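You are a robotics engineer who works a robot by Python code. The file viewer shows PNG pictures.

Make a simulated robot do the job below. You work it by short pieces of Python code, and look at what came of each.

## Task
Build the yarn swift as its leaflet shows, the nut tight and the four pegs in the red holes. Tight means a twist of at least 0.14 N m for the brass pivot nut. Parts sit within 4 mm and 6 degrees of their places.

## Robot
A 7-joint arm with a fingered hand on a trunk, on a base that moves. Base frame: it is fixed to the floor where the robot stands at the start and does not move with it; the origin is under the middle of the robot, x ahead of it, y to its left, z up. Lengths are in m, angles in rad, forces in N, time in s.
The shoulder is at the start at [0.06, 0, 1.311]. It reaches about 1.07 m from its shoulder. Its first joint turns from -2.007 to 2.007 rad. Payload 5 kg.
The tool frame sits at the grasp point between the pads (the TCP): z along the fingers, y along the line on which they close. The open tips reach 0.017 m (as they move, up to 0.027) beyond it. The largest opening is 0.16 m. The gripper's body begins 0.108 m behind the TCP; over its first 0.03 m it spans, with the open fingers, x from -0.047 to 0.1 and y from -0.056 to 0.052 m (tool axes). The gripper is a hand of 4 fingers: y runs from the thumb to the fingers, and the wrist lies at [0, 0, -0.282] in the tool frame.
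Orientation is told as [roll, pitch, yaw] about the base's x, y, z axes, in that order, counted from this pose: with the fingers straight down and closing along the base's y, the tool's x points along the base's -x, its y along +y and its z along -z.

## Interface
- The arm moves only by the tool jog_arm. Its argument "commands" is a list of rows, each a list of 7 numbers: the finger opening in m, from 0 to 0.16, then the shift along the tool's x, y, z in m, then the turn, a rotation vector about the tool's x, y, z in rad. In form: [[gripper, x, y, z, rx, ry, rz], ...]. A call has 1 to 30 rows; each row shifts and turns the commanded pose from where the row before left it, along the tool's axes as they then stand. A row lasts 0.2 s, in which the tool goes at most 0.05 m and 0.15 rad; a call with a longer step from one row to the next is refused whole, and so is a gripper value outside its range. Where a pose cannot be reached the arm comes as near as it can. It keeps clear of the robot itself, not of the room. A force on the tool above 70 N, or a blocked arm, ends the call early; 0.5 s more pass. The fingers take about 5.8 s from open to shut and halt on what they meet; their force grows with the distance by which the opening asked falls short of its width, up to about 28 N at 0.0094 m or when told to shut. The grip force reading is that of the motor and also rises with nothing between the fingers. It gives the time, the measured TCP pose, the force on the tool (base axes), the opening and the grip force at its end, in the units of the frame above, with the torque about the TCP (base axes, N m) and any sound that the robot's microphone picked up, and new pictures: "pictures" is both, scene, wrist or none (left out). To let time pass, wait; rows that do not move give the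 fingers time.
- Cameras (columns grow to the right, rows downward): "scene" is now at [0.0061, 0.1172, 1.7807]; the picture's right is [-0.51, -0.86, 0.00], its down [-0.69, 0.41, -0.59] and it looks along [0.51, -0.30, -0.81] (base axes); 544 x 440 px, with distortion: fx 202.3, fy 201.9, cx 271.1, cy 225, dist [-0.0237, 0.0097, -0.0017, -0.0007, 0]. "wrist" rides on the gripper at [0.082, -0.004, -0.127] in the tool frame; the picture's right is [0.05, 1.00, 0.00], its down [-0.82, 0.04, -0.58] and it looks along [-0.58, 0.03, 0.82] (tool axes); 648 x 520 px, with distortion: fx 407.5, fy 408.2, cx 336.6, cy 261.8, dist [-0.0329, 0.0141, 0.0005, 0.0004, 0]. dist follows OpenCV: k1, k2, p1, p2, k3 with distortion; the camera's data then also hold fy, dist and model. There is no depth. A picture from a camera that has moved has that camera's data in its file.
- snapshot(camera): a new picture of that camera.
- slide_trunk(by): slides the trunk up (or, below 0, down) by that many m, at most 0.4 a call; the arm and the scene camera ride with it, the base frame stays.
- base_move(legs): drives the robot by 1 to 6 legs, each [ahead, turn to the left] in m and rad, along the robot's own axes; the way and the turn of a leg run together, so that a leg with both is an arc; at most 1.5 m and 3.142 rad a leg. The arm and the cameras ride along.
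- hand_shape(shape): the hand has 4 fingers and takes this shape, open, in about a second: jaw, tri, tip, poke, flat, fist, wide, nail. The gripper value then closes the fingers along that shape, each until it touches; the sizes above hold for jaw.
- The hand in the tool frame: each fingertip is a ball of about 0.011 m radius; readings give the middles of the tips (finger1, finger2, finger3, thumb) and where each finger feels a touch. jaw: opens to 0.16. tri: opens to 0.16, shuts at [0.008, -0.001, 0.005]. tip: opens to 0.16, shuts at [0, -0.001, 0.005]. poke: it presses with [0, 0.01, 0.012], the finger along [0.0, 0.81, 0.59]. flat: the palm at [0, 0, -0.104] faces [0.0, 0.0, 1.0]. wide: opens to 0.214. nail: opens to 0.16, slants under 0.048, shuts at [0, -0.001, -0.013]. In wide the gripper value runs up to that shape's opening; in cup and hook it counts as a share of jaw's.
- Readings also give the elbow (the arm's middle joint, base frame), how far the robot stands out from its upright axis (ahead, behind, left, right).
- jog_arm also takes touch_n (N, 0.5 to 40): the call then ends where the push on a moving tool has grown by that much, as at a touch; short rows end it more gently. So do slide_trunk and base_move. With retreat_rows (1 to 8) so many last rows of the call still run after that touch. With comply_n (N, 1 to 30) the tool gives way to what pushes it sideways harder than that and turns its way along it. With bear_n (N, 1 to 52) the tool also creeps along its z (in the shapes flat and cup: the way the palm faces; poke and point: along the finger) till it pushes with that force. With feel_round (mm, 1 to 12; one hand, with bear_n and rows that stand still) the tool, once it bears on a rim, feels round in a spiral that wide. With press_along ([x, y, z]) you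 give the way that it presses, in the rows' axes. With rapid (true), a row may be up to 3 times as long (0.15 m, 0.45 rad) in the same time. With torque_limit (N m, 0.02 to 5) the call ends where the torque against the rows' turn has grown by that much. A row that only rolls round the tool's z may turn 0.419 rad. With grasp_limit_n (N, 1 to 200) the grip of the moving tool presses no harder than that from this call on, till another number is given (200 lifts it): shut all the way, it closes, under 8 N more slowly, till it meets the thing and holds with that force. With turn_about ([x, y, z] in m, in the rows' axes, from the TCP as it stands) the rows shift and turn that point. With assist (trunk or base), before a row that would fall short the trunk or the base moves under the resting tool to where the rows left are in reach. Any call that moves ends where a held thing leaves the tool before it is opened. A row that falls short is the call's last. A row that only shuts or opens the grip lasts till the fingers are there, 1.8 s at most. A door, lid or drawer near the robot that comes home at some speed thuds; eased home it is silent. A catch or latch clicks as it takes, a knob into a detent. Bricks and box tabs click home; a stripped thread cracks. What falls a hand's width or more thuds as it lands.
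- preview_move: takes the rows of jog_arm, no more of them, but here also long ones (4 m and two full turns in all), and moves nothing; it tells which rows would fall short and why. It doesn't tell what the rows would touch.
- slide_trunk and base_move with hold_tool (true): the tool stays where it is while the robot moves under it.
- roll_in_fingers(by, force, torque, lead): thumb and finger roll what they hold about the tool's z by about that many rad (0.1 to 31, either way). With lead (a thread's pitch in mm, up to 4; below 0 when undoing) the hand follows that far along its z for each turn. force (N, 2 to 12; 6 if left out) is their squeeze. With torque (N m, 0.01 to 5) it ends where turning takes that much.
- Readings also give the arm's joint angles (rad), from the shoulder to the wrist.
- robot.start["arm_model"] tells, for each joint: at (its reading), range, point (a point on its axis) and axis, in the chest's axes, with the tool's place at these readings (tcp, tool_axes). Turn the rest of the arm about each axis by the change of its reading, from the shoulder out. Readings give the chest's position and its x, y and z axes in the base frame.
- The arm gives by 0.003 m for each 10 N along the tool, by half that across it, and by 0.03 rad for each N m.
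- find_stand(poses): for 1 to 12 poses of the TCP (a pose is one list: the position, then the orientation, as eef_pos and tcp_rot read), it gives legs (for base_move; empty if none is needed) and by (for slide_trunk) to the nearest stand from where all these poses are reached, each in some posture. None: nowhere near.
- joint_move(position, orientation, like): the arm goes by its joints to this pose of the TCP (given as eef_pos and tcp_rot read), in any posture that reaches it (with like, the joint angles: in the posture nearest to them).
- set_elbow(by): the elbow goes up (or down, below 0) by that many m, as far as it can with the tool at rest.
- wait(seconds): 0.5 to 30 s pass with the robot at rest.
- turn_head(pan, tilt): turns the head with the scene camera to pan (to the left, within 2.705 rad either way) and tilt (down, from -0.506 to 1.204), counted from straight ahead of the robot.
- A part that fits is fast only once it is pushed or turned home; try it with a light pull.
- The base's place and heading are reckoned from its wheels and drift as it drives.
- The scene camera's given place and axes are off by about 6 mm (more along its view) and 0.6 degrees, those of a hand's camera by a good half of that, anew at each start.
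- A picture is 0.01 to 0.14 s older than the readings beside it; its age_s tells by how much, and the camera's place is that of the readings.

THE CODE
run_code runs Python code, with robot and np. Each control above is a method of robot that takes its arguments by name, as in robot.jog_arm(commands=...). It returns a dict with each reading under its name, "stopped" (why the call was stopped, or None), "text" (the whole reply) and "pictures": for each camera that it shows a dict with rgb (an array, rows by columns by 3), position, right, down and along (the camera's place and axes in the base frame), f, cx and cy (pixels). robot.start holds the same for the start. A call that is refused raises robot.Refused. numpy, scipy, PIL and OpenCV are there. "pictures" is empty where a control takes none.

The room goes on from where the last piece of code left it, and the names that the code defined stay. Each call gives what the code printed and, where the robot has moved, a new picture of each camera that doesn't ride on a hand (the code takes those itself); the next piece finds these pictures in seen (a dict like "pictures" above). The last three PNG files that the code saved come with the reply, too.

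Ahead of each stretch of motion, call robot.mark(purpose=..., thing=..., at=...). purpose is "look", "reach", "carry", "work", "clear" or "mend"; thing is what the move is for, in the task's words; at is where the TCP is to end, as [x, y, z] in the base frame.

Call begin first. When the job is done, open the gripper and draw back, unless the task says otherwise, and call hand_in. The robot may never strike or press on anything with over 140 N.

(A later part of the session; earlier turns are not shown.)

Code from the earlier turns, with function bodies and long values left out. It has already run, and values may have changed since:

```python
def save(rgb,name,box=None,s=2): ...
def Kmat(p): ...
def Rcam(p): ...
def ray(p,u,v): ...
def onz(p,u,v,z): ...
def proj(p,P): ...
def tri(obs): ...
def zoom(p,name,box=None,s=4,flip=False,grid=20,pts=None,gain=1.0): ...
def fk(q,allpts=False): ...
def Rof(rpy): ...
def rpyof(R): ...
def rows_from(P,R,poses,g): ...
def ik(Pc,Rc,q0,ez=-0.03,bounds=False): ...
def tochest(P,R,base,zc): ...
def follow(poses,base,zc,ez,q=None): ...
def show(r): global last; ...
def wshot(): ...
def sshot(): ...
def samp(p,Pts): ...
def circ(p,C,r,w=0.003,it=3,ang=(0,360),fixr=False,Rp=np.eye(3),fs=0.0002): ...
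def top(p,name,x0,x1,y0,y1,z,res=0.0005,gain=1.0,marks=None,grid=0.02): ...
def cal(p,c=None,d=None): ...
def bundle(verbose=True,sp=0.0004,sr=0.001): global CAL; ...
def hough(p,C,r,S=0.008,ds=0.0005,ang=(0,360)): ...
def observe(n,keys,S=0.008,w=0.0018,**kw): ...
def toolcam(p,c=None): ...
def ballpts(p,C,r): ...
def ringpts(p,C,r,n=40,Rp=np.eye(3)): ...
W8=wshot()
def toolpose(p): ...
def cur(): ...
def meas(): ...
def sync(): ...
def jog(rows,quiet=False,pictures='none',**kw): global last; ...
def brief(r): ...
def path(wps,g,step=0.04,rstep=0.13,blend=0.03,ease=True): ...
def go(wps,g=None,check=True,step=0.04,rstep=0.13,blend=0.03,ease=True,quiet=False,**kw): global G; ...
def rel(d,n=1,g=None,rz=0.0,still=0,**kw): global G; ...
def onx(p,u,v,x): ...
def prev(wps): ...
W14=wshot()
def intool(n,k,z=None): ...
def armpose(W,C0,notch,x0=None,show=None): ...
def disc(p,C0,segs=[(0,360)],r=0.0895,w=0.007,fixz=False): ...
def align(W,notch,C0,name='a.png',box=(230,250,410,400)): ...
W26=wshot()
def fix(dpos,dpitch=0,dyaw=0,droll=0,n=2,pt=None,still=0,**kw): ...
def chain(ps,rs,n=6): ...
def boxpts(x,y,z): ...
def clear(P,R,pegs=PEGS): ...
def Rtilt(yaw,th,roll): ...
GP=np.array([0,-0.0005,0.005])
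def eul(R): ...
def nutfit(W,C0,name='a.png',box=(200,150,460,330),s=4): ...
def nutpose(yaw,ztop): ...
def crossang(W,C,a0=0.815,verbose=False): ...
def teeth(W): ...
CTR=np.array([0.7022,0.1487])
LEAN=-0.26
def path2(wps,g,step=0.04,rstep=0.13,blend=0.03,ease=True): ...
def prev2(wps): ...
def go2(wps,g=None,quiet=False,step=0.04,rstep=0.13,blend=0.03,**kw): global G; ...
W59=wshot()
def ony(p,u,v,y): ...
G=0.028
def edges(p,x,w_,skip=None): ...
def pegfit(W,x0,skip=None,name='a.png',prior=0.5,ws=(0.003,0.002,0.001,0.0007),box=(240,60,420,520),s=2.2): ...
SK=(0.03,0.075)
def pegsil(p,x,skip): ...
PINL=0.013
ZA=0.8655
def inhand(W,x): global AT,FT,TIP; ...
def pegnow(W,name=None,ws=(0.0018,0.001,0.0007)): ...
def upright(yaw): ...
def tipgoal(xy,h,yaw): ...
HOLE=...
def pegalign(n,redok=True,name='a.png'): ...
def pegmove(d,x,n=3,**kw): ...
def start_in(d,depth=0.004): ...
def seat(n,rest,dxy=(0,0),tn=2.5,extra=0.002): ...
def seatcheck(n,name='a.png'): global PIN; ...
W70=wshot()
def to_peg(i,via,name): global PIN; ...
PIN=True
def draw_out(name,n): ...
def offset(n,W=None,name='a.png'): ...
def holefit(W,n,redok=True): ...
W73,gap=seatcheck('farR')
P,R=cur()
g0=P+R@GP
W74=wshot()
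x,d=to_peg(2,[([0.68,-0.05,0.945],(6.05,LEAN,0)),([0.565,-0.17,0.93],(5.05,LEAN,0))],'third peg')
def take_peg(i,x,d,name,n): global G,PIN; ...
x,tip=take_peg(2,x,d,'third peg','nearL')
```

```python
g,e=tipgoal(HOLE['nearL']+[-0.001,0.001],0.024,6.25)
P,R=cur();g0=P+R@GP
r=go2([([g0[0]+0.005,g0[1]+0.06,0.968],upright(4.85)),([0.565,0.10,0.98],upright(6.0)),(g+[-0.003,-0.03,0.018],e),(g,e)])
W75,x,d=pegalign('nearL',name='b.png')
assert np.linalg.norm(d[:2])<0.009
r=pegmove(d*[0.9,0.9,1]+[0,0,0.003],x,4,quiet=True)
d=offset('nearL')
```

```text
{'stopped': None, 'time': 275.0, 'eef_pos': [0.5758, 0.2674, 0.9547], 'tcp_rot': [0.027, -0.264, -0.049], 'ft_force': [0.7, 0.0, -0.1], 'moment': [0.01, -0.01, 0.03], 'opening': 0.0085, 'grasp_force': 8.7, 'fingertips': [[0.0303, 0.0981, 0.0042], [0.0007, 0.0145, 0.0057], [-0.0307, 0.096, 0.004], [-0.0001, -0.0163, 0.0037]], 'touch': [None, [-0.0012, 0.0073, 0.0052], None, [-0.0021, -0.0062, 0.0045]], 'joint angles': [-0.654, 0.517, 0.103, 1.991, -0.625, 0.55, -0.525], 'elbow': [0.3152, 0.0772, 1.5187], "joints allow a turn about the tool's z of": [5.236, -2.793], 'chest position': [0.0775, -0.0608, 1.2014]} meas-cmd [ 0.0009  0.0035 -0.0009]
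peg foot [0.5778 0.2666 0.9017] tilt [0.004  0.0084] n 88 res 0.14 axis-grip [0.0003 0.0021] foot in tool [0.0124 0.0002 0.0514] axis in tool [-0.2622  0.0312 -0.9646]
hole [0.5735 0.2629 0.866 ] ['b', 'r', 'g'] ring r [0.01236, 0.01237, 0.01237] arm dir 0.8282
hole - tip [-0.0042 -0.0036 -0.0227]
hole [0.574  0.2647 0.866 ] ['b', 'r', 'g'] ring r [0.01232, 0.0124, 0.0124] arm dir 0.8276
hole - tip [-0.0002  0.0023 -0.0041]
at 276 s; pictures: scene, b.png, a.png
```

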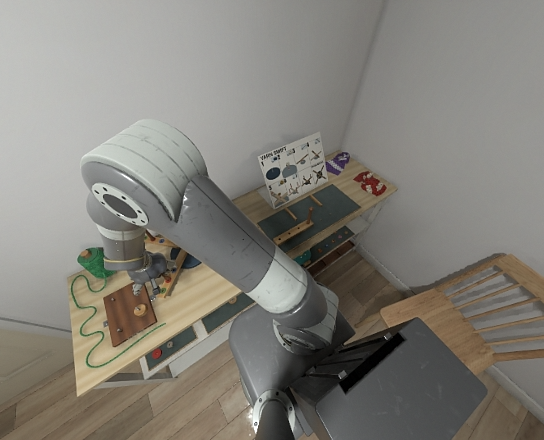

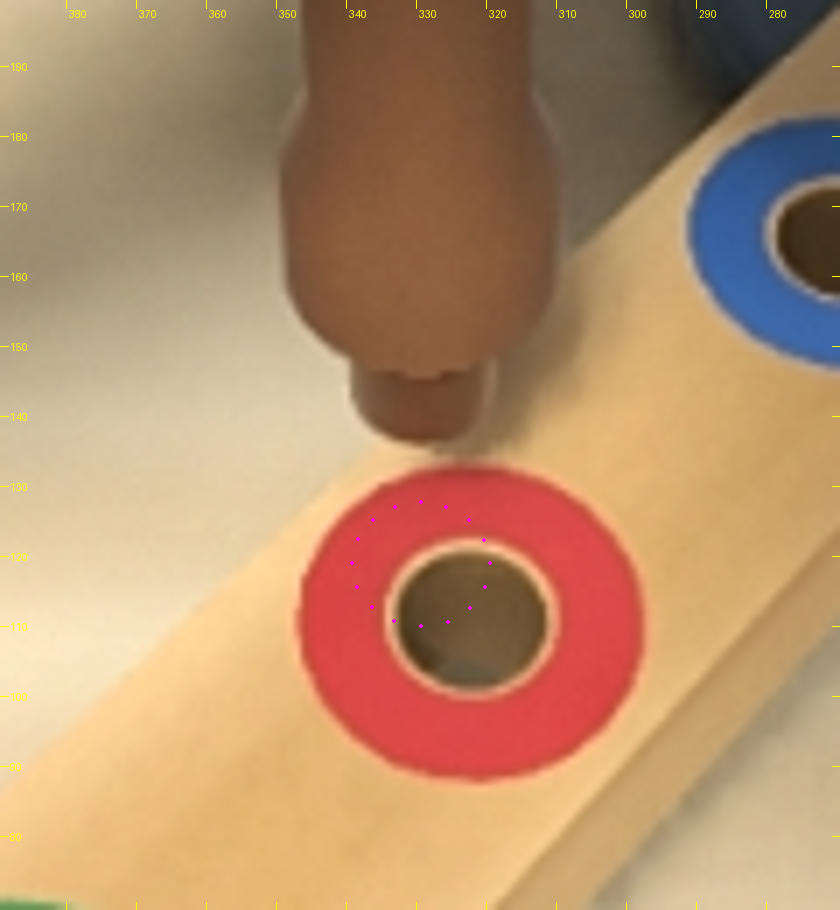

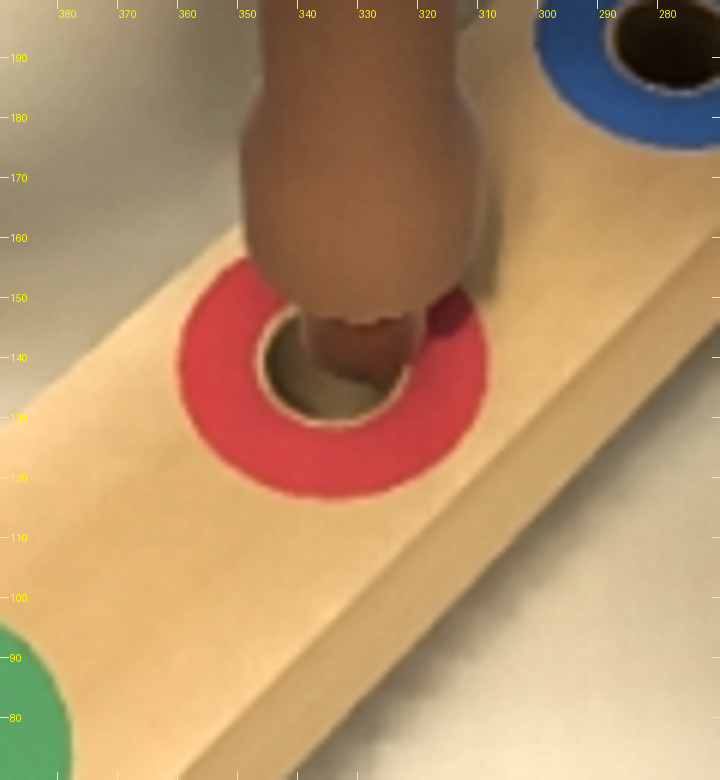

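```python
r=rel([d[0],d[1]*0.85,-0.0018],1,still=1,quiet=True)
d=offset('nearL',name='b.png')
if np.linalg.norm(d[:2])<0.001:
    r=start_in(d);d=offset('nearL')
```

```text
hole [0.5731 0.2635 0.866 ] ['b', 'r', 'g'] ring r [0.01234, 0.01239, 0.01239] arm dir 0.8272
hole - tip [ 0.0002 -0.     -0.003 ]
{'stopped': None, 'time': 278.2, 'eef_pos': [0.5726, 0.2629, 0.9264], 'tcp_rot': [0.034, -0.268, -0.052], 'ft_force': [-0.5, 0.2, -1.1], 'moment': [0.04, -0.02, -0.02], 'opening': 0.0085, 'grasp_force': 9.2, 'fingertips': [[0.0303, 0.0981, 0.0042], [0.0007, 0.0145, 0.0057], [-0.0307, 0.096, 0.004], [-0.0001, -0.0163, 0.0037]], 'touch': [None, [-0.0019, 0.0064, 0.0058], None, [-0.0025, -0.0056, 0.0048]], 'joint angles': [-0.682, 0.559, 0.065, 2.021, -0.642, 0.457, -0.449], 'elbow': [0.3236, 0.086, 1.5119], "joints allow a turn about the tool's z of": [5.061, -2.967], 'chest position': [0.0775, -0.0609, 1.2014]} meas-cmd [ 0.0017  0.0009 -0.0007]
hole [0.5731 0.2653 0.8656] ['b', 'r', 'g'] ring r [0.01242, 0.0124, 0.0124] arm dir 0.8313
hole - tip [0.     0.0003 0.0046]
at 278 s; pictures: scene, b.png, a.png
```

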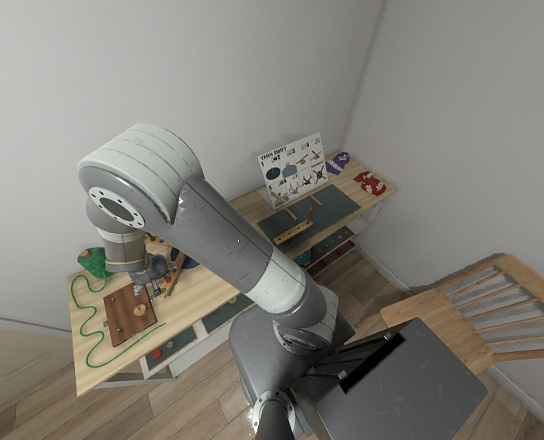

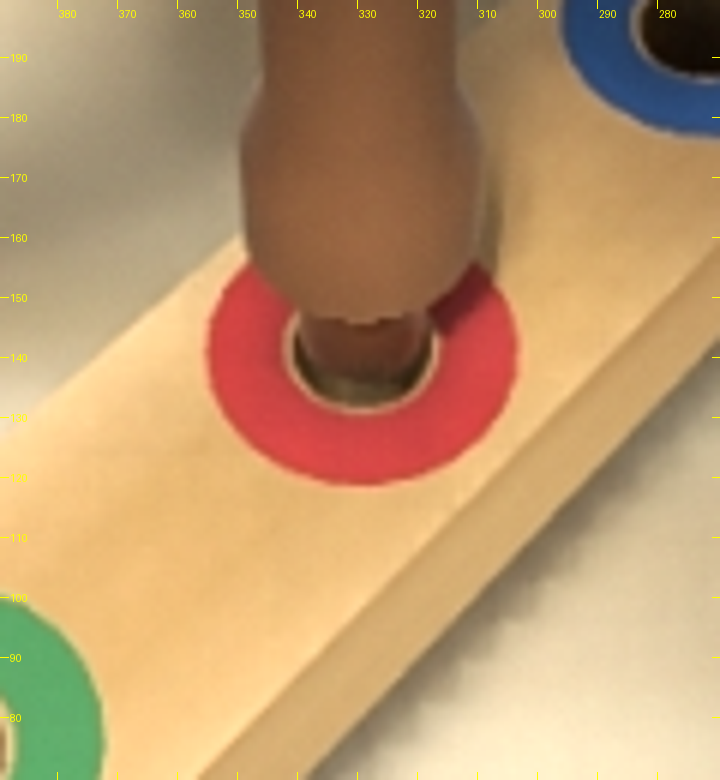

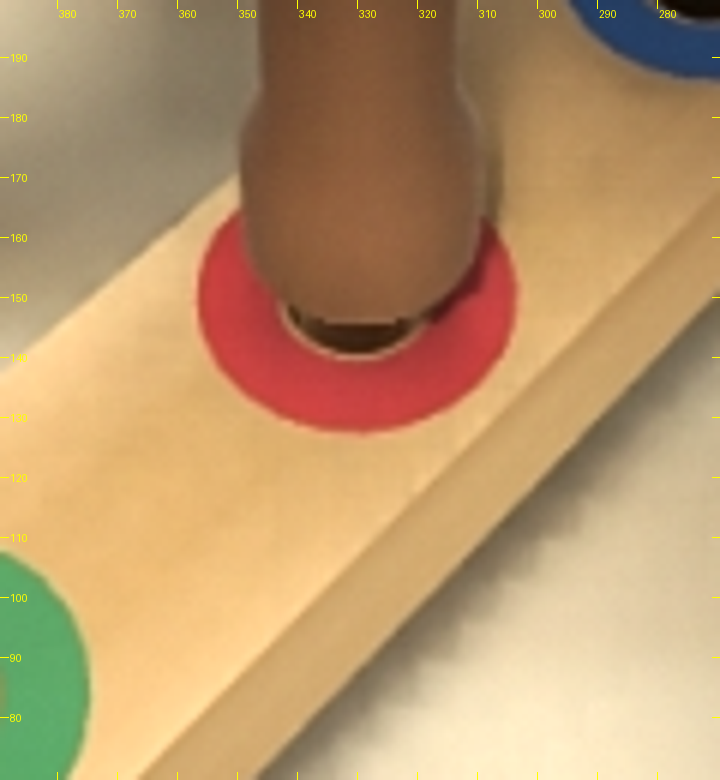

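```python
W76,gap=seat('nearL',PINL-d[2],extra=0.0015)
assert abs(gap[2])<0.0015
zoom(W76,'c.png',(270,100,390,200),5,flip=True,gain=1.2,grid=10)
robot.mark(purpose='clear',thing='third peg',at=[0.49,0.26,0.945])
r=rel([0,0,0],1,g=0.034,quiet=True)
P,R=cur();g0=P+R@GP
r=go2([(g0+[-0.04,0.001,0.006],(6.24,LEAN,0.025)),(g0+[-0.085,-0.005,0.025],(6.25,LEAN,0.0))],step=0.03,quiet=True)
W77=wshot();zoom(W77,'b.png',None,1.3,flip=True)
x,d=to_peg(3,[([0.485,0.10,0.95],(6.15,LEAN,0)),([0.505,-0.20,0.93],(4.95,LEAN,0))],'fourth peg')
```

```text
{'stopped': None, 'time': 280.0, 'eef_pos': [0.5723, 0.2635, 0.9157], 'tcp_rot': [0.036, -0.268, -0.051], 'ft_force': [-0.1, 0.1, -0.5], 'mean force': [-0.29, 0.27, 0.3], 'moment': [0.01, 0.03, -0.03], 'opening': 0.0085, 'grasp_force': 9.1, 'fingertips': [[0.0303, 0.0981, 0.0042], [0.0007, 0.0145, 0.0057], [-0.0307, 0.096, 0.004], [-0.0001, -0.0163, 0.0037]], 'touch': [None, [-0.0018, 0.007, 0.0059], None, [-0.0017, -0.0055, 0.0048]], 'joint angles': [-0.695, 0.581, 0.052, 2.016, -0.648, 0.435, -0.426], 'elbow': [0.327, 0.0925, 1.5037], "joints allow a turn about the tool's z of": [5.061, -2.967], 'chest position': [0.0774, -0.061, 1.2014]} meas-cmd [ 0.0014  0.0015 -0.0015]
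hole [0.5741 0.2652 0.8637] ['r', 'g'] ring r [0.01235, 0.01231] arm dir 0.8324
peg foot [0.5745 0.2652 0.8639] tilt [ 0.0016 -0.0024] n 74 res 0.19 axis-grip [0.0002 0.0022] foot in tool [0.0125 0.0003 0.0512] axis in tool [-0.2643  0.03   -0.964 ]
collar - hole [0.0004 0.     0.0002]
{'stopped': None, 'time': 287.7, 'eef_pos': [0.5249, -0.3978, 0.8846], 'tcp_rot': [-0.002, -0.253, -1.539], 'ft_force': [0.2, -0.6, 0.5], 'moment': [0.03, 0.01, -0.01], 'opening': 0.0293, 'grasp_force': 0.1, 'fingertips': [[0.0301, 0.1251, -0.015], [-0.0004, 0.0254, 0.0061], [-0.0303, 0.1239, -0.0151], [0.0002, -0.028, 0.0039]], 'joint angles': [0.394, 0.641, -0.225, 2.056, -0.333, 0.372, -0.48], 'elbow': [0.376, -0.1737, 1.4897], "joints allow a turn about the tool's z of": [4.887, -3.142], 'chest position': [0.0775, -0.0613, 1.2014]} meas-cmd [-0.0049  0.0002 -0.0022]
peg foot [ 0.529  -0.431   0.8318] tilt [0.     0.0001] n 102 res 0.43 axis-grip [ 0.0056 -0.031 ] foot in tool [-0.0184  0.0044  0.0589] axis in tool [-0.2471 -0.0033 -0.969 ]
at 288 s; pictures: scene, c.png, b.png, a.png
```

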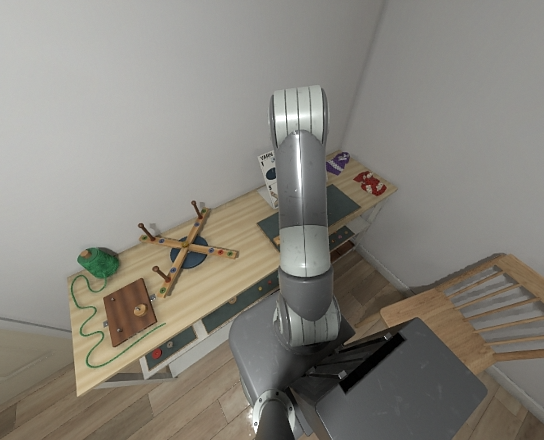

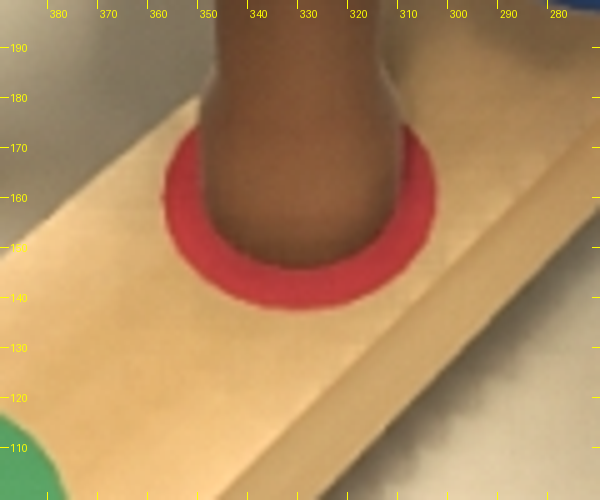

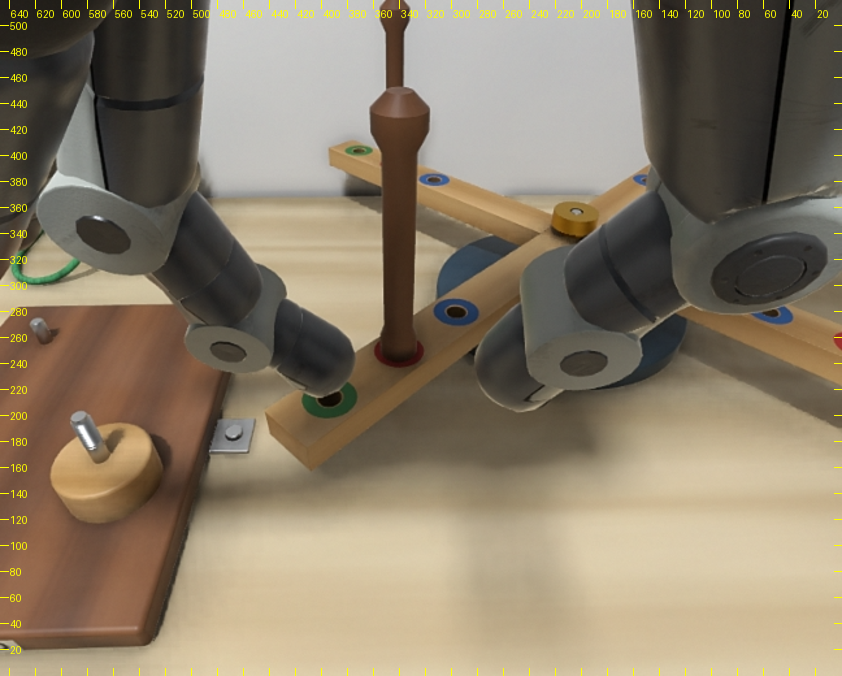

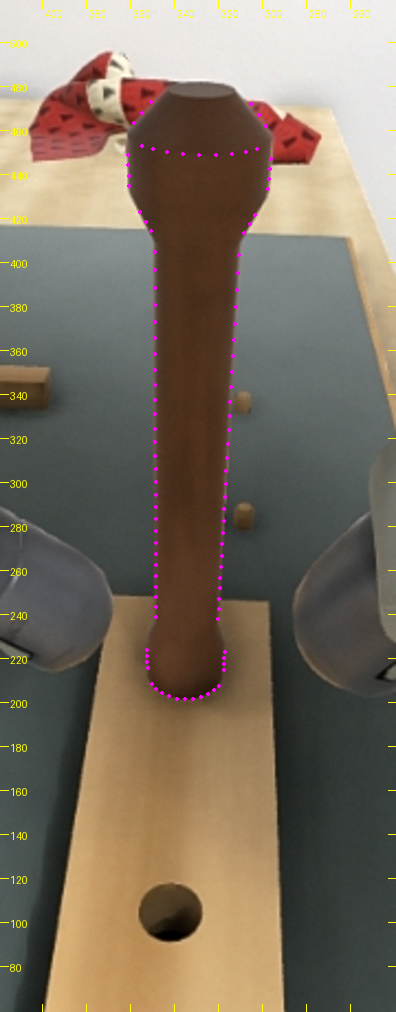

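```python
x,tip=take_peg(3,x+[0,-0.001,0,0,0],d+[-0.0005,-0.001,0],'fourth peg','nearR')
```

```text
peg foot [ 0.5286 -0.4316  0.8309] tilt [ 0.0008 -0.0044] n 103 res 0.32 axis-grip [-0.0012 -0.0006] foot in tool [ 0.0122 -0.0016  0.0537] axis in tool [-0.2543 -0.003  -0.9671]
{'stopped': None, 'time': 291.3, 'eef_pos': [0.5318, -0.4282, 0.8858], 'tcp_rot': [-0.002, -0.254, -1.539], 'ft_force': [0.7, 0.9, 0.1], 'mean force': [-0.1, -0.16, 0.06], 'moment': [-0.02, -0.02, -0.01], 'opening': 0.009, 'grasp_force': 8.9, 'fingertips': [[0.0301, 0.1027, 0.0026], [0.0001, 0.0136, 0.0055], [-0.0292, 0.1061, -0.0003], [0.0004, -0.0174, 0.0037]], 'touch': [None, [-0.0009, 0.0072, 0.0062], None, [-0.0021, -0.0074, 0.0045]], 'joint angles': [0.464, 0.667, -0.199, 1.983, -0.339, 0.412, -0.545], 'elbow': [0.3717, -0.193, 1.4825], "joints allow a turn about the tool's z of": [5.061, -2.967], 'chest position': [0.0775, -0.0613, 1.2014]} meas-cmd [-0.0031  0.0019 -0.001 ]
peg foot [ 0.5284 -0.4314  0.8318] tilt [ 0.052  -0.0159] n 73 res 0.26 axis-grip [ 0.0013 -0.0011] foot in tool [ 0.0121 -0.0016  0.0527] axis in tool [-0.2673  0.0479 -0.964 ]
[-0.3, -0.4, -0.2] 8.4 None
peg foot [ 0.528  -0.4303  0.8713] tilt [ 0.0517 -0.0109] n 86 res 0.28 axis-grip [ 0.0013 -0.0007] foot in tool [ 0.0122 -0.0017  0.0525] axis in tool [-0.2635  0.0492 -0.9648]
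at 293 s; pictures: scene, a.png
```

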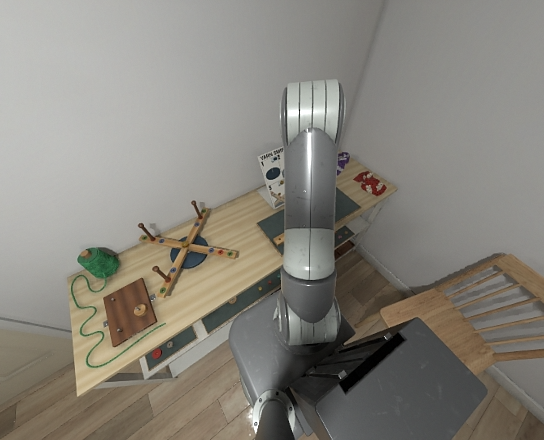

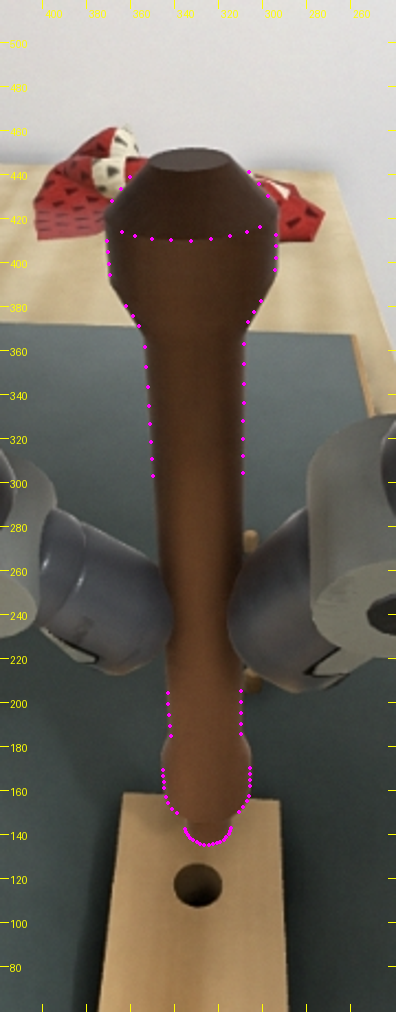

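```python
HOLE['nearR']=CTR+0.17*np.array([np.cos(0.829+np.pi),np.sin(0.829+np.pi)])
g,e=tipgoal(HOLE['nearR']+[-0.004,-0.001],0.025,6.25)
P,R=cur();g0=P+R@GP
r=go2([([g0[0]+0.005,g0[1]+0.06,0.965],upright(4.9)),([0.572,-0.10,0.978],upright(6.05)),(g+[-0.003,-0.03,0.016],e),(g,e)])
W78,x,d=pegalign('nearR',name='b.png')
assert np.linalg.norm(d[:2])<0.009
r=pegmove(d*[0.8,0.8,1]+[0,0,0.003],x,4,quiet=True)
d=offset('nearR')
```

```text
{'stopped': None, 'time': 296.5, 'eef_pos': [0.5841, 0.0248, 0.9568], 'tcp_rot': [0.05, -0.268, -0.059], 'ft_force': [0.3, 0.6, 0.2], 'moment': [0.03, 0.05, -0.01], 'opening': 0.0089, 'grasp_force': 8.6, 'fingertips': [[0.0299, 0.0955, 0.0048], [0.0001, 0.0136, 0.0055], [-0.0299, 0.0954, 0.0043], [0.0004, -0.0174, 0.0037]], 'touch': [None, [-0.0015, 0.0069, 0.0067], None, [-0.0023, -0.0078, 0.0055]], 'joint angles': [0.03, 0.332, 0.267, 2.334, -0.531, 0.276, -0.953], 'elbow': [0.3008, -0.0605, 1.5559], "joints allow a turn about the tool's z of": [5.76, -2.618], 'chest position': [0.0775, -0.0611, 1.2014]} meas-cmd [ 0.0029  0.0033 -0.0005]
peg foot [0.5861 0.024  0.9031] tilt [-0.0085  0.0029] n 87 res 0.17 axis-grip [-0.      0.0012] foot in tool [ 0.0125 -0.0017  0.0518] axis in tool [-0.2551  0.0486 -0.9657]
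hole [0.5846 0.0249 0.865 ] ['b', 'r', 'g'] ring r [0.01235, 0.01237, 0.01239] arm dir 0.8205
hole - tip [-0.0016  0.001  -0.0251]
hole [0.5842 0.025  0.8656] ['b', 'r', 'g'] ring r [0.01236, 0.01238, 0.0124] arm dir 0.8216
hole - tip [ 0.0002  0.0006 -0.003 ]
at 298 s; pictures: scene, b.png, a.png
```

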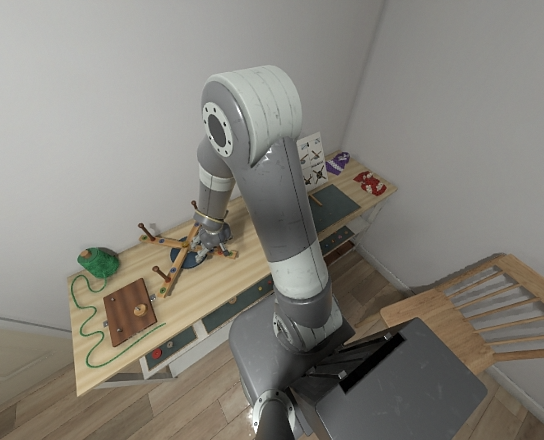

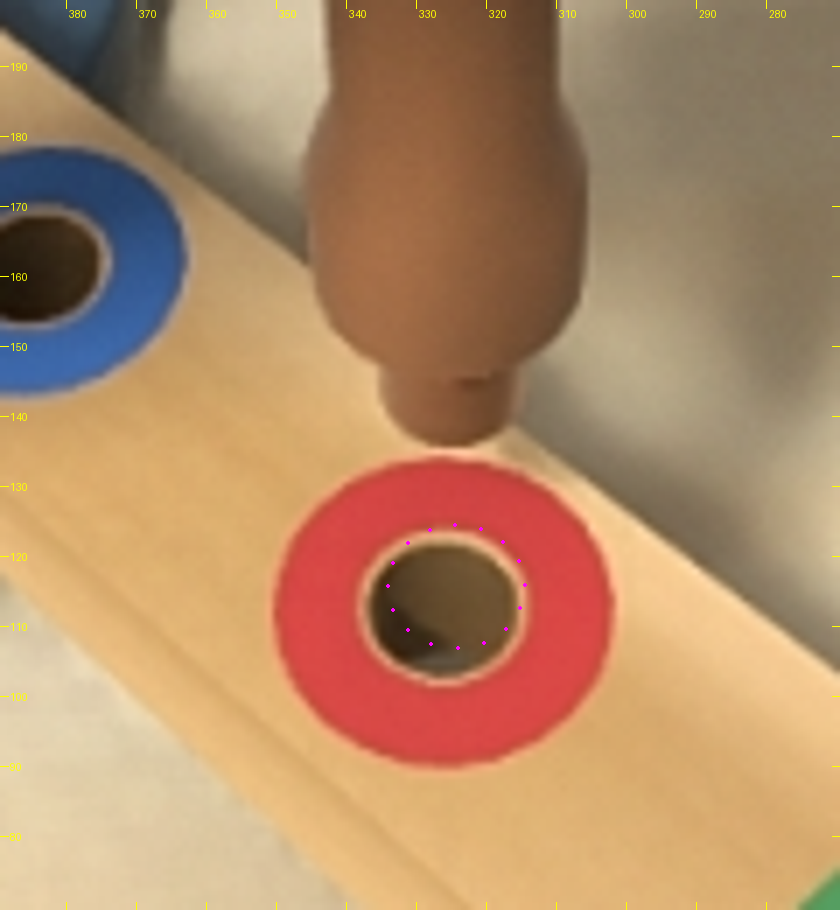

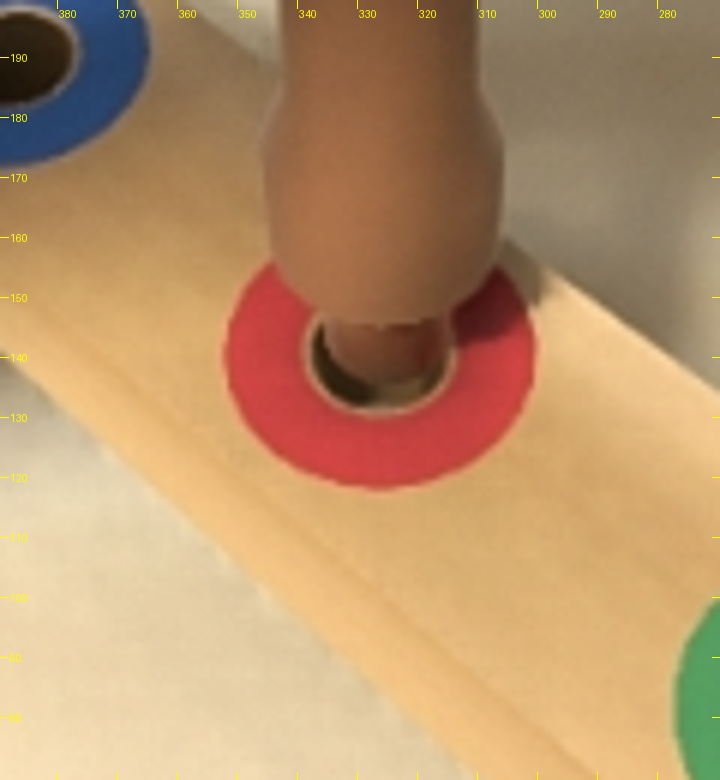

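```python
r=start_in(d);d=offset('nearR',name='b.png')
assert d[2]>0.0025
W79,gap=seat('nearR',PINL-d[2],extra=0.0013)
```

```text
{'stopped': None, 'time': 299.2, 'eef_pos': [0.581, 0.0244, 0.9278], 'tcp_rot': [0.054, -0.261, -0.051], 'ft_force': [0.3, -0.2, 0.9], 'moment': [0.0, 0.04, 0.0], 'opening': 0.0089, 'grasp_force': 9.2, 'fingertips': [[0.0299, 0.0955, 0.0048], [0.0001, 0.0136, 0.0055], [-0.0299, 0.0954, 0.0043], [0.0004, -0.0174, 0.0037]], 'touch': [None, [-0.0017, 0.0077, 0.0067], None, [-0.0022, -0.0069, 0.0049]], 'joint angles': [-0.042, 0.403, 0.185, 2.337, -0.564, 0.188, -0.883], 'elbow': [0.3249, -0.0491, 1.5388], "joints allow a turn about the tool's z of": [5.76, -2.618], 'chest position': [0.0777, -0.061, 1.2014]} meas-cmd [ 0.0003  0.0017 -0.0004]
hole [0.5839 0.024  0.8648] ['b', 'r', 'g'] ring r [0.01236, 0.01242, 0.01239] arm dir 0.8209
hole - tip [ 0.0011 -0.0002  0.0052]
{'stopped': None, 'time': 301.0, 'eef_pos': [0.5804, 0.0245, 0.9184], 'tcp_rot': [0.054, -0.259, -0.053], 'ft_force': [0.2, -0.6, -1.1], 'mean force': [0.14, 0.25, 0.07], 'moment': [0.01, 0.02, -0.02], 'opening': 0.0089, 'grasp_force': 9.0, 'fingertips': [[0.0299, 0.0955, 0.0048], [0.0001, 0.0136, 0.0055], [-0.0299, 0.0954, 0.0043], [0.0004, -0.0174, 0.0037]], 'touch': [None, [-0.0018, 0.0073, 0.0055], None, [-0.0015, -0.0066, 0.0055]], 'joint angles': [-0.075, 0.422, 0.148, 2.337, -0.572, 0.159, -0.857], 'elbow': [0.3288, -0.0415, 1.5383], "joints allow a turn about the tool's z of": [5.76, -2.618], 'chest position': [0.0774, -0.0611, 1.2014]} meas-cmd [-0.0003  0.0018 -0.0007]
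hole [0.5826 0.0237 0.8658] ['b', 'r', 'g'] ring r [0.01231, 0.01239, 0.01234] arm dir 0.819
peg foot [0.582  0.0236 0.8657] tilt [-0.0114 -0.0049] n 74 res 0.19 axis-grip [0.0002 0.0012] foot in tool [ 0.0118 -0.0017  0.0519] axis in tool [-0.2458  0.0479 -0.9682]
collar - hole [-0.0006 -0.0001 -0.0001]
at 301 s; pictures: scene, b.png, a.png
```

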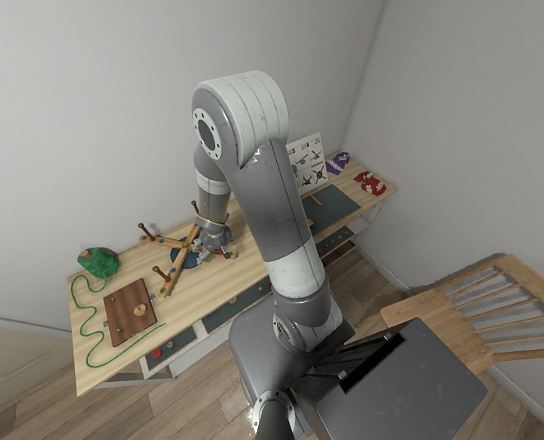

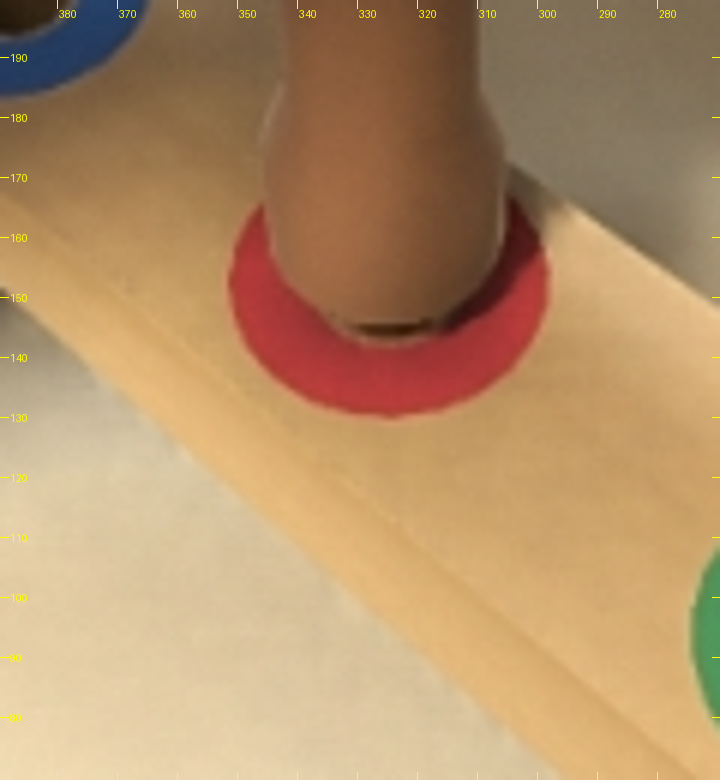

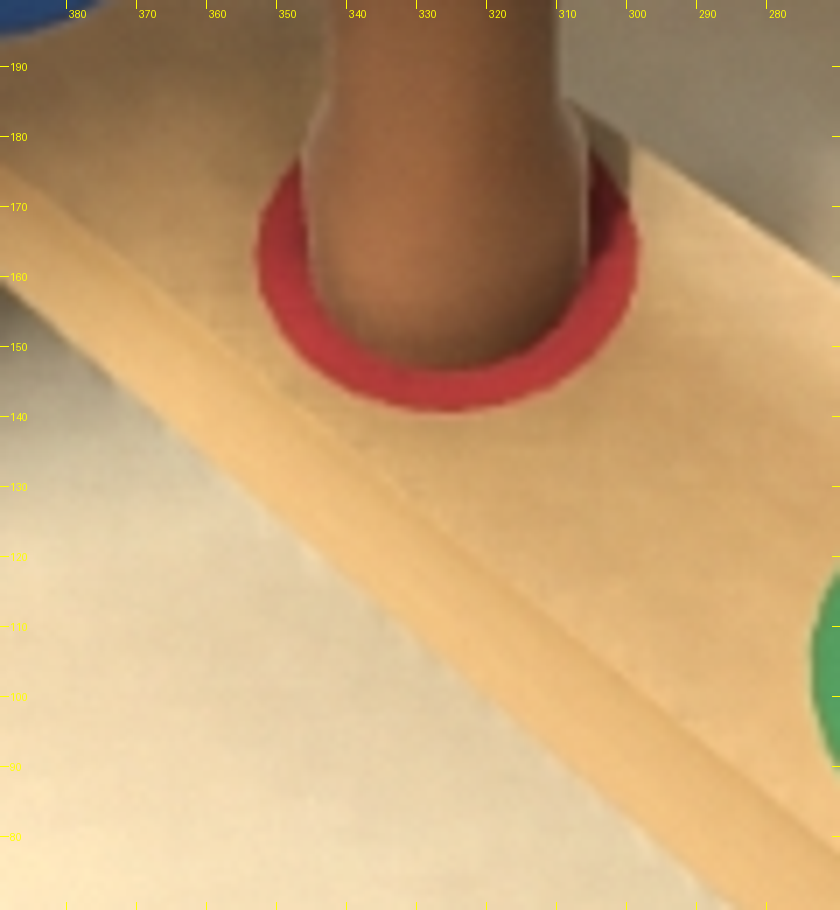

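```python
robot.mark(purpose='clear',thing='yarn swift',at=[0.47,-0.2,1.06])
r=rel([0,0,0],1,g=0.036,quiet=True)
P,R=cur();g0=P+R@GP
r=go2([(g0+[-0.04,0.001,0.006],(6.24,-0.15,0.035)),(g0+[-0.085,-0.004,0.025],(6.26,-0.05,0.0))],step=0.025)
W80=wshot();zoom(W80,'b.png',None,1.3,flip=True)
r=go2([([0.485,-0.08,0.99],(6.5,-0.06,0)),([0.47,-0.20,1.06],(7.1,-0.12,0))],g=0.16,step=0.025,rstep=0.07)
r=robot.wait(seconds=2.0);last=r;print(r['opening'],r.get('sound'))
W81=wshot();zoom(W81,'a.png',None,1.8,flip=True)
```

```text
{'stopped': None, 'time': 304.2, 'eef_pos': [0.4969, 0.0221, 0.9451], 'tcp_rot': [0.001, -0.053, -0.032], 'ft_force': [0.3, 0.0, -0.5], 'moment': [0.0, -0.03, -0.01], 'opening': 0.035, 'grasp_force': 0.0, 'fingertips': [[0.0302, 0.1243, -0.0146], [-0.0001, 0.0286, 0.0053], [-0.0298, 0.1237, -0.0152], [-0.0001, -0.0312, 0.0032]], 'joint angles': [0.133, 0.312, 0.41, 2.402, -0.457, 0.487, -1.115], 'elbow': [0.2888, -0.0705, 1.5612], "joints allow a turn about the tool's z of": [6.283, -2.443], 'chest position': [0.0772, -0.061, 1.2013]} meas-cmd [0.0002 0.0032 0.0008]
{'stopped': None, 'time': 309.9, 'eef_pos': [0.4683, -0.197, 1.0633], 'tcp_rot': [0.003, -0.121, 0.805], 'ft_force': [-0.6, 1.0, 0.2], 'moment': [0.0, 0.0, 0.01], 'opening': 0.158, 'grasp_force': 0.1, 'fingertips': [[0.0302, 0.1243, -0.0146], [-0.0001, 0.0895, 0.0056], [-0.0298, 0.1237, -0.0152], [-0.0003, -0.093, 0.0041]], 'joint angles': [1.845, 0.901, 1.772, 2.347, -1.274, 1.333, -2.318], 'elbow': [0.0894, -0.3584, 1.4477], "joints allow a turn about the tool's z of": [5.585, -0.698], 'chest position': [0.0774, -0.0611, 1.2011]} meas-cmd [-0.0009  0.0031 -0.0017]
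0.158 None
at 312 s; pictures: scene, b.png, a.png
```

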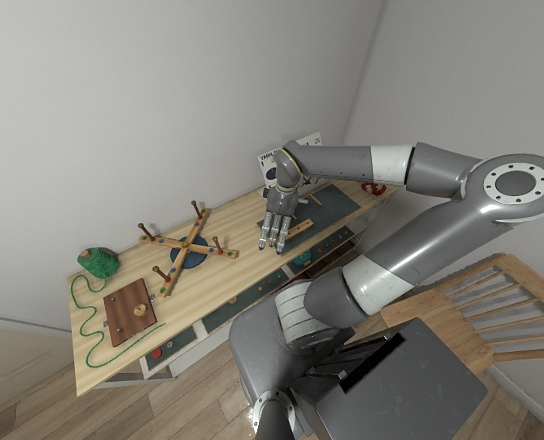

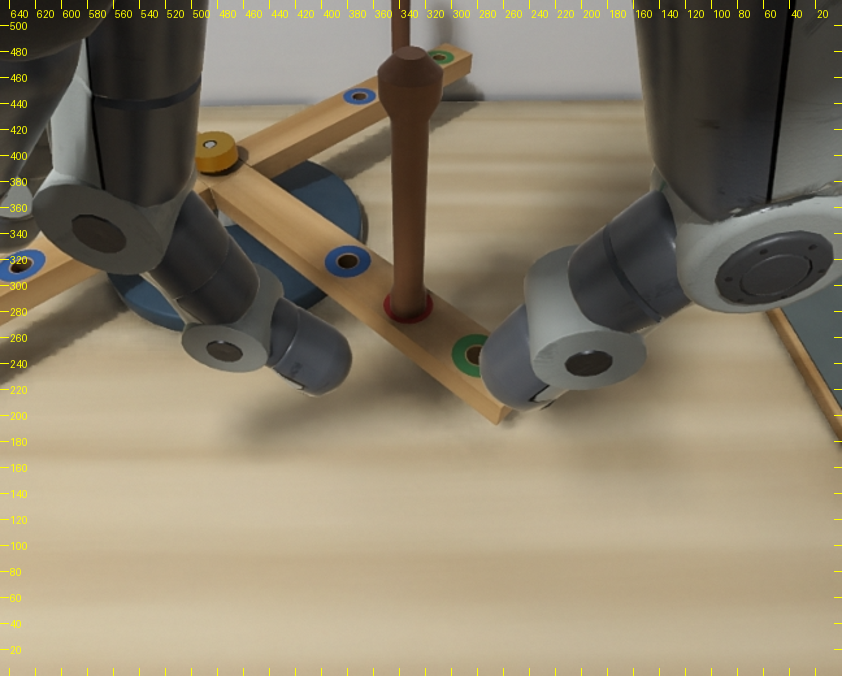

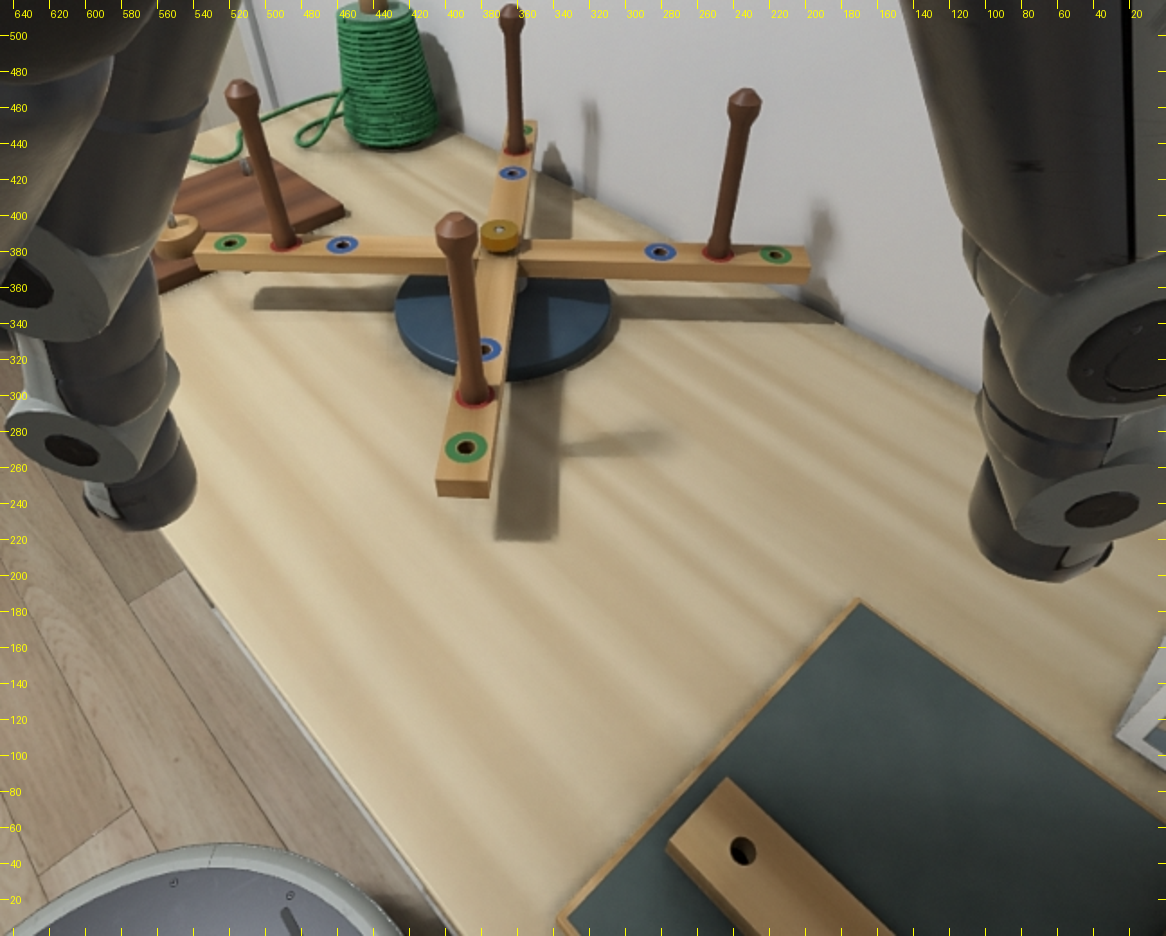

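```python
p=cal(W81);pts=[]
C,uv,e=disc(p,[0.7022,0.1488,0.818]);print('disc',C,len(uv))
for k,(n,foot,topuv) in enumerate((('farL',(361,436),(363.5,515)),('nearL',(488.5,384),(514.5,473.5)),('nearR',(384,299.5),(394,399)),('farR',(248.5,378.5),(233,469)))):
    F=onz(p,*foot,ZA);pr=proj(p,F+[0,0,0.123]);print(n,F,'r',round(np.linalg.norm(F[:2]-CTR),4),'top predicted',np.round(pr,1),'seen',topuv)
    pts+= [ringpts(p,F+[0,0,0.116],0.011,12),ringpts(p,F,0.0124,12)]
zoom(W81,'a.png',(190,230,550,520),3.4,flip=True,pts=np.concatenate(pts))
zoom(W80,'b.png',(440,345,525,430),10,flip=True,gain=1.3,grid=10)
print('nut knurl phase',teeth(W59),teeth(W70))
zoom(sshot(),'c.png',(60,120,420,400),3,grid=0)
```

```text
disc [0.7041 0.1504 0.8114] 44
farL [0.8158 0.2708 0.8655] r 0.1668 top predicted [364.3 517.8] seen (363.5, 515)
nearL [0.5764 0.2604 0.8655] r 0.1682 top predicted [515.7 475.2] seen (514.5, 473.5)
nearR [0.5844 0.0207 0.8655] r 0.1739 top predicted [395.  400.6] seen (394, 399)
farR [0.8249 0.0295 0.8655] r 0.1711 top predicted [231.8 470.3] seen (233, 469)
nut knurl phase (24, 1122.0, -0.0875, 'yaw', -1.143) (22, 835.0, 0.123, 'yaw', 0.023)
at 312 s; pictures: a.png, b.png, c.png
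```

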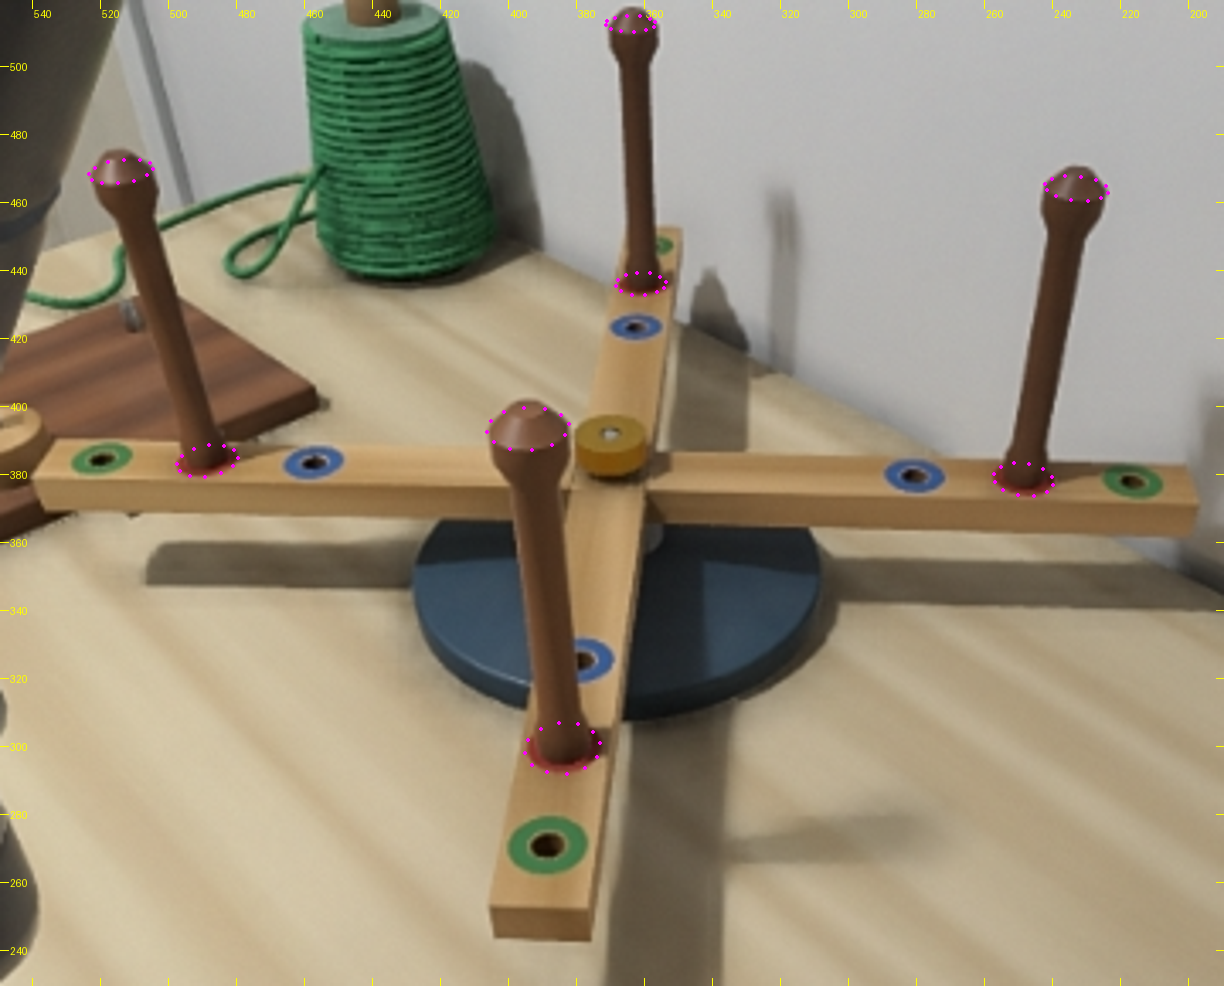

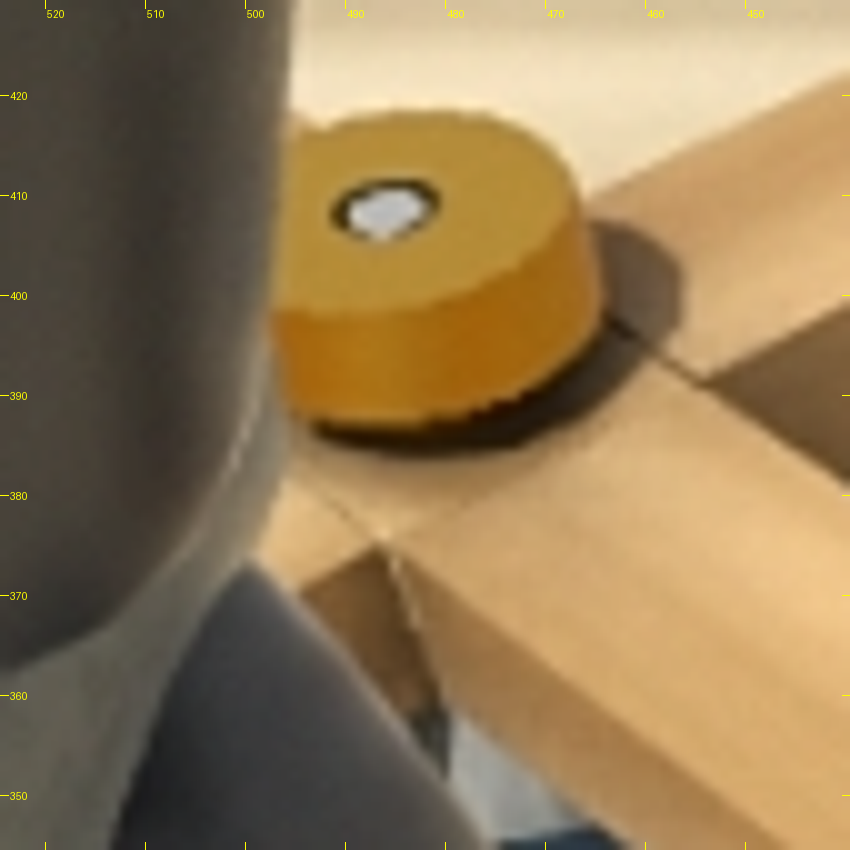

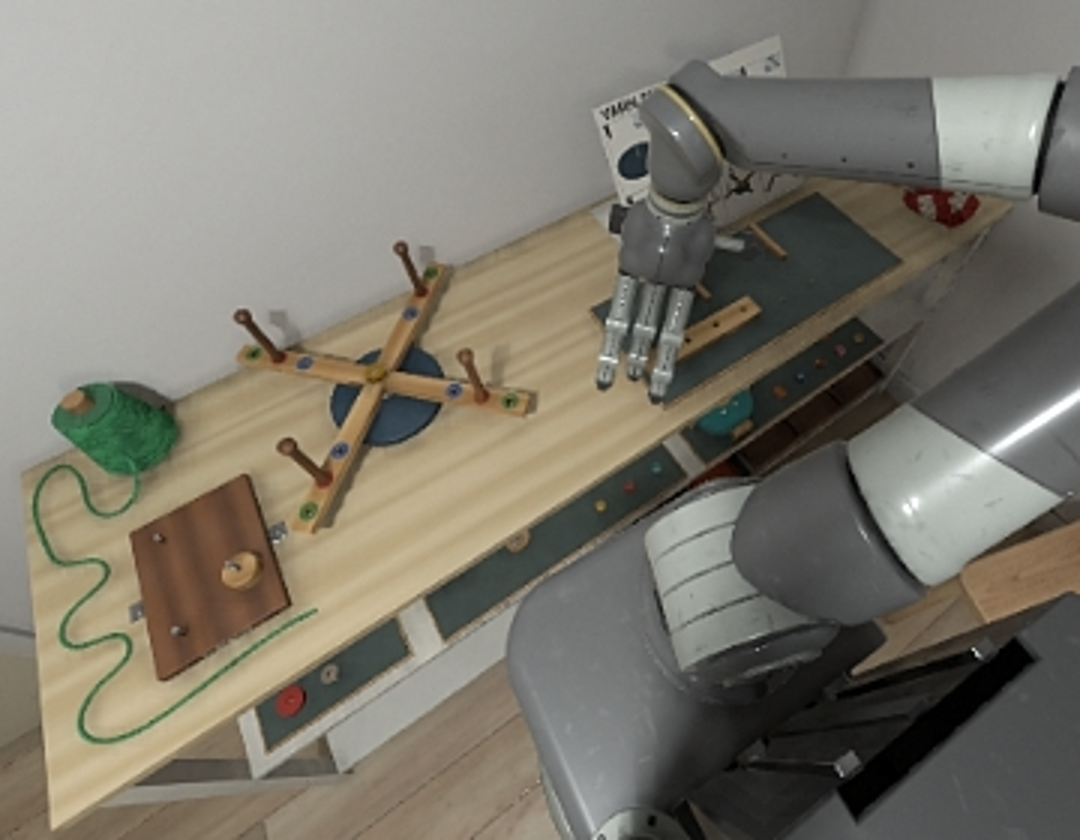

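Request:
hand_in()

```text
Handed in.
```

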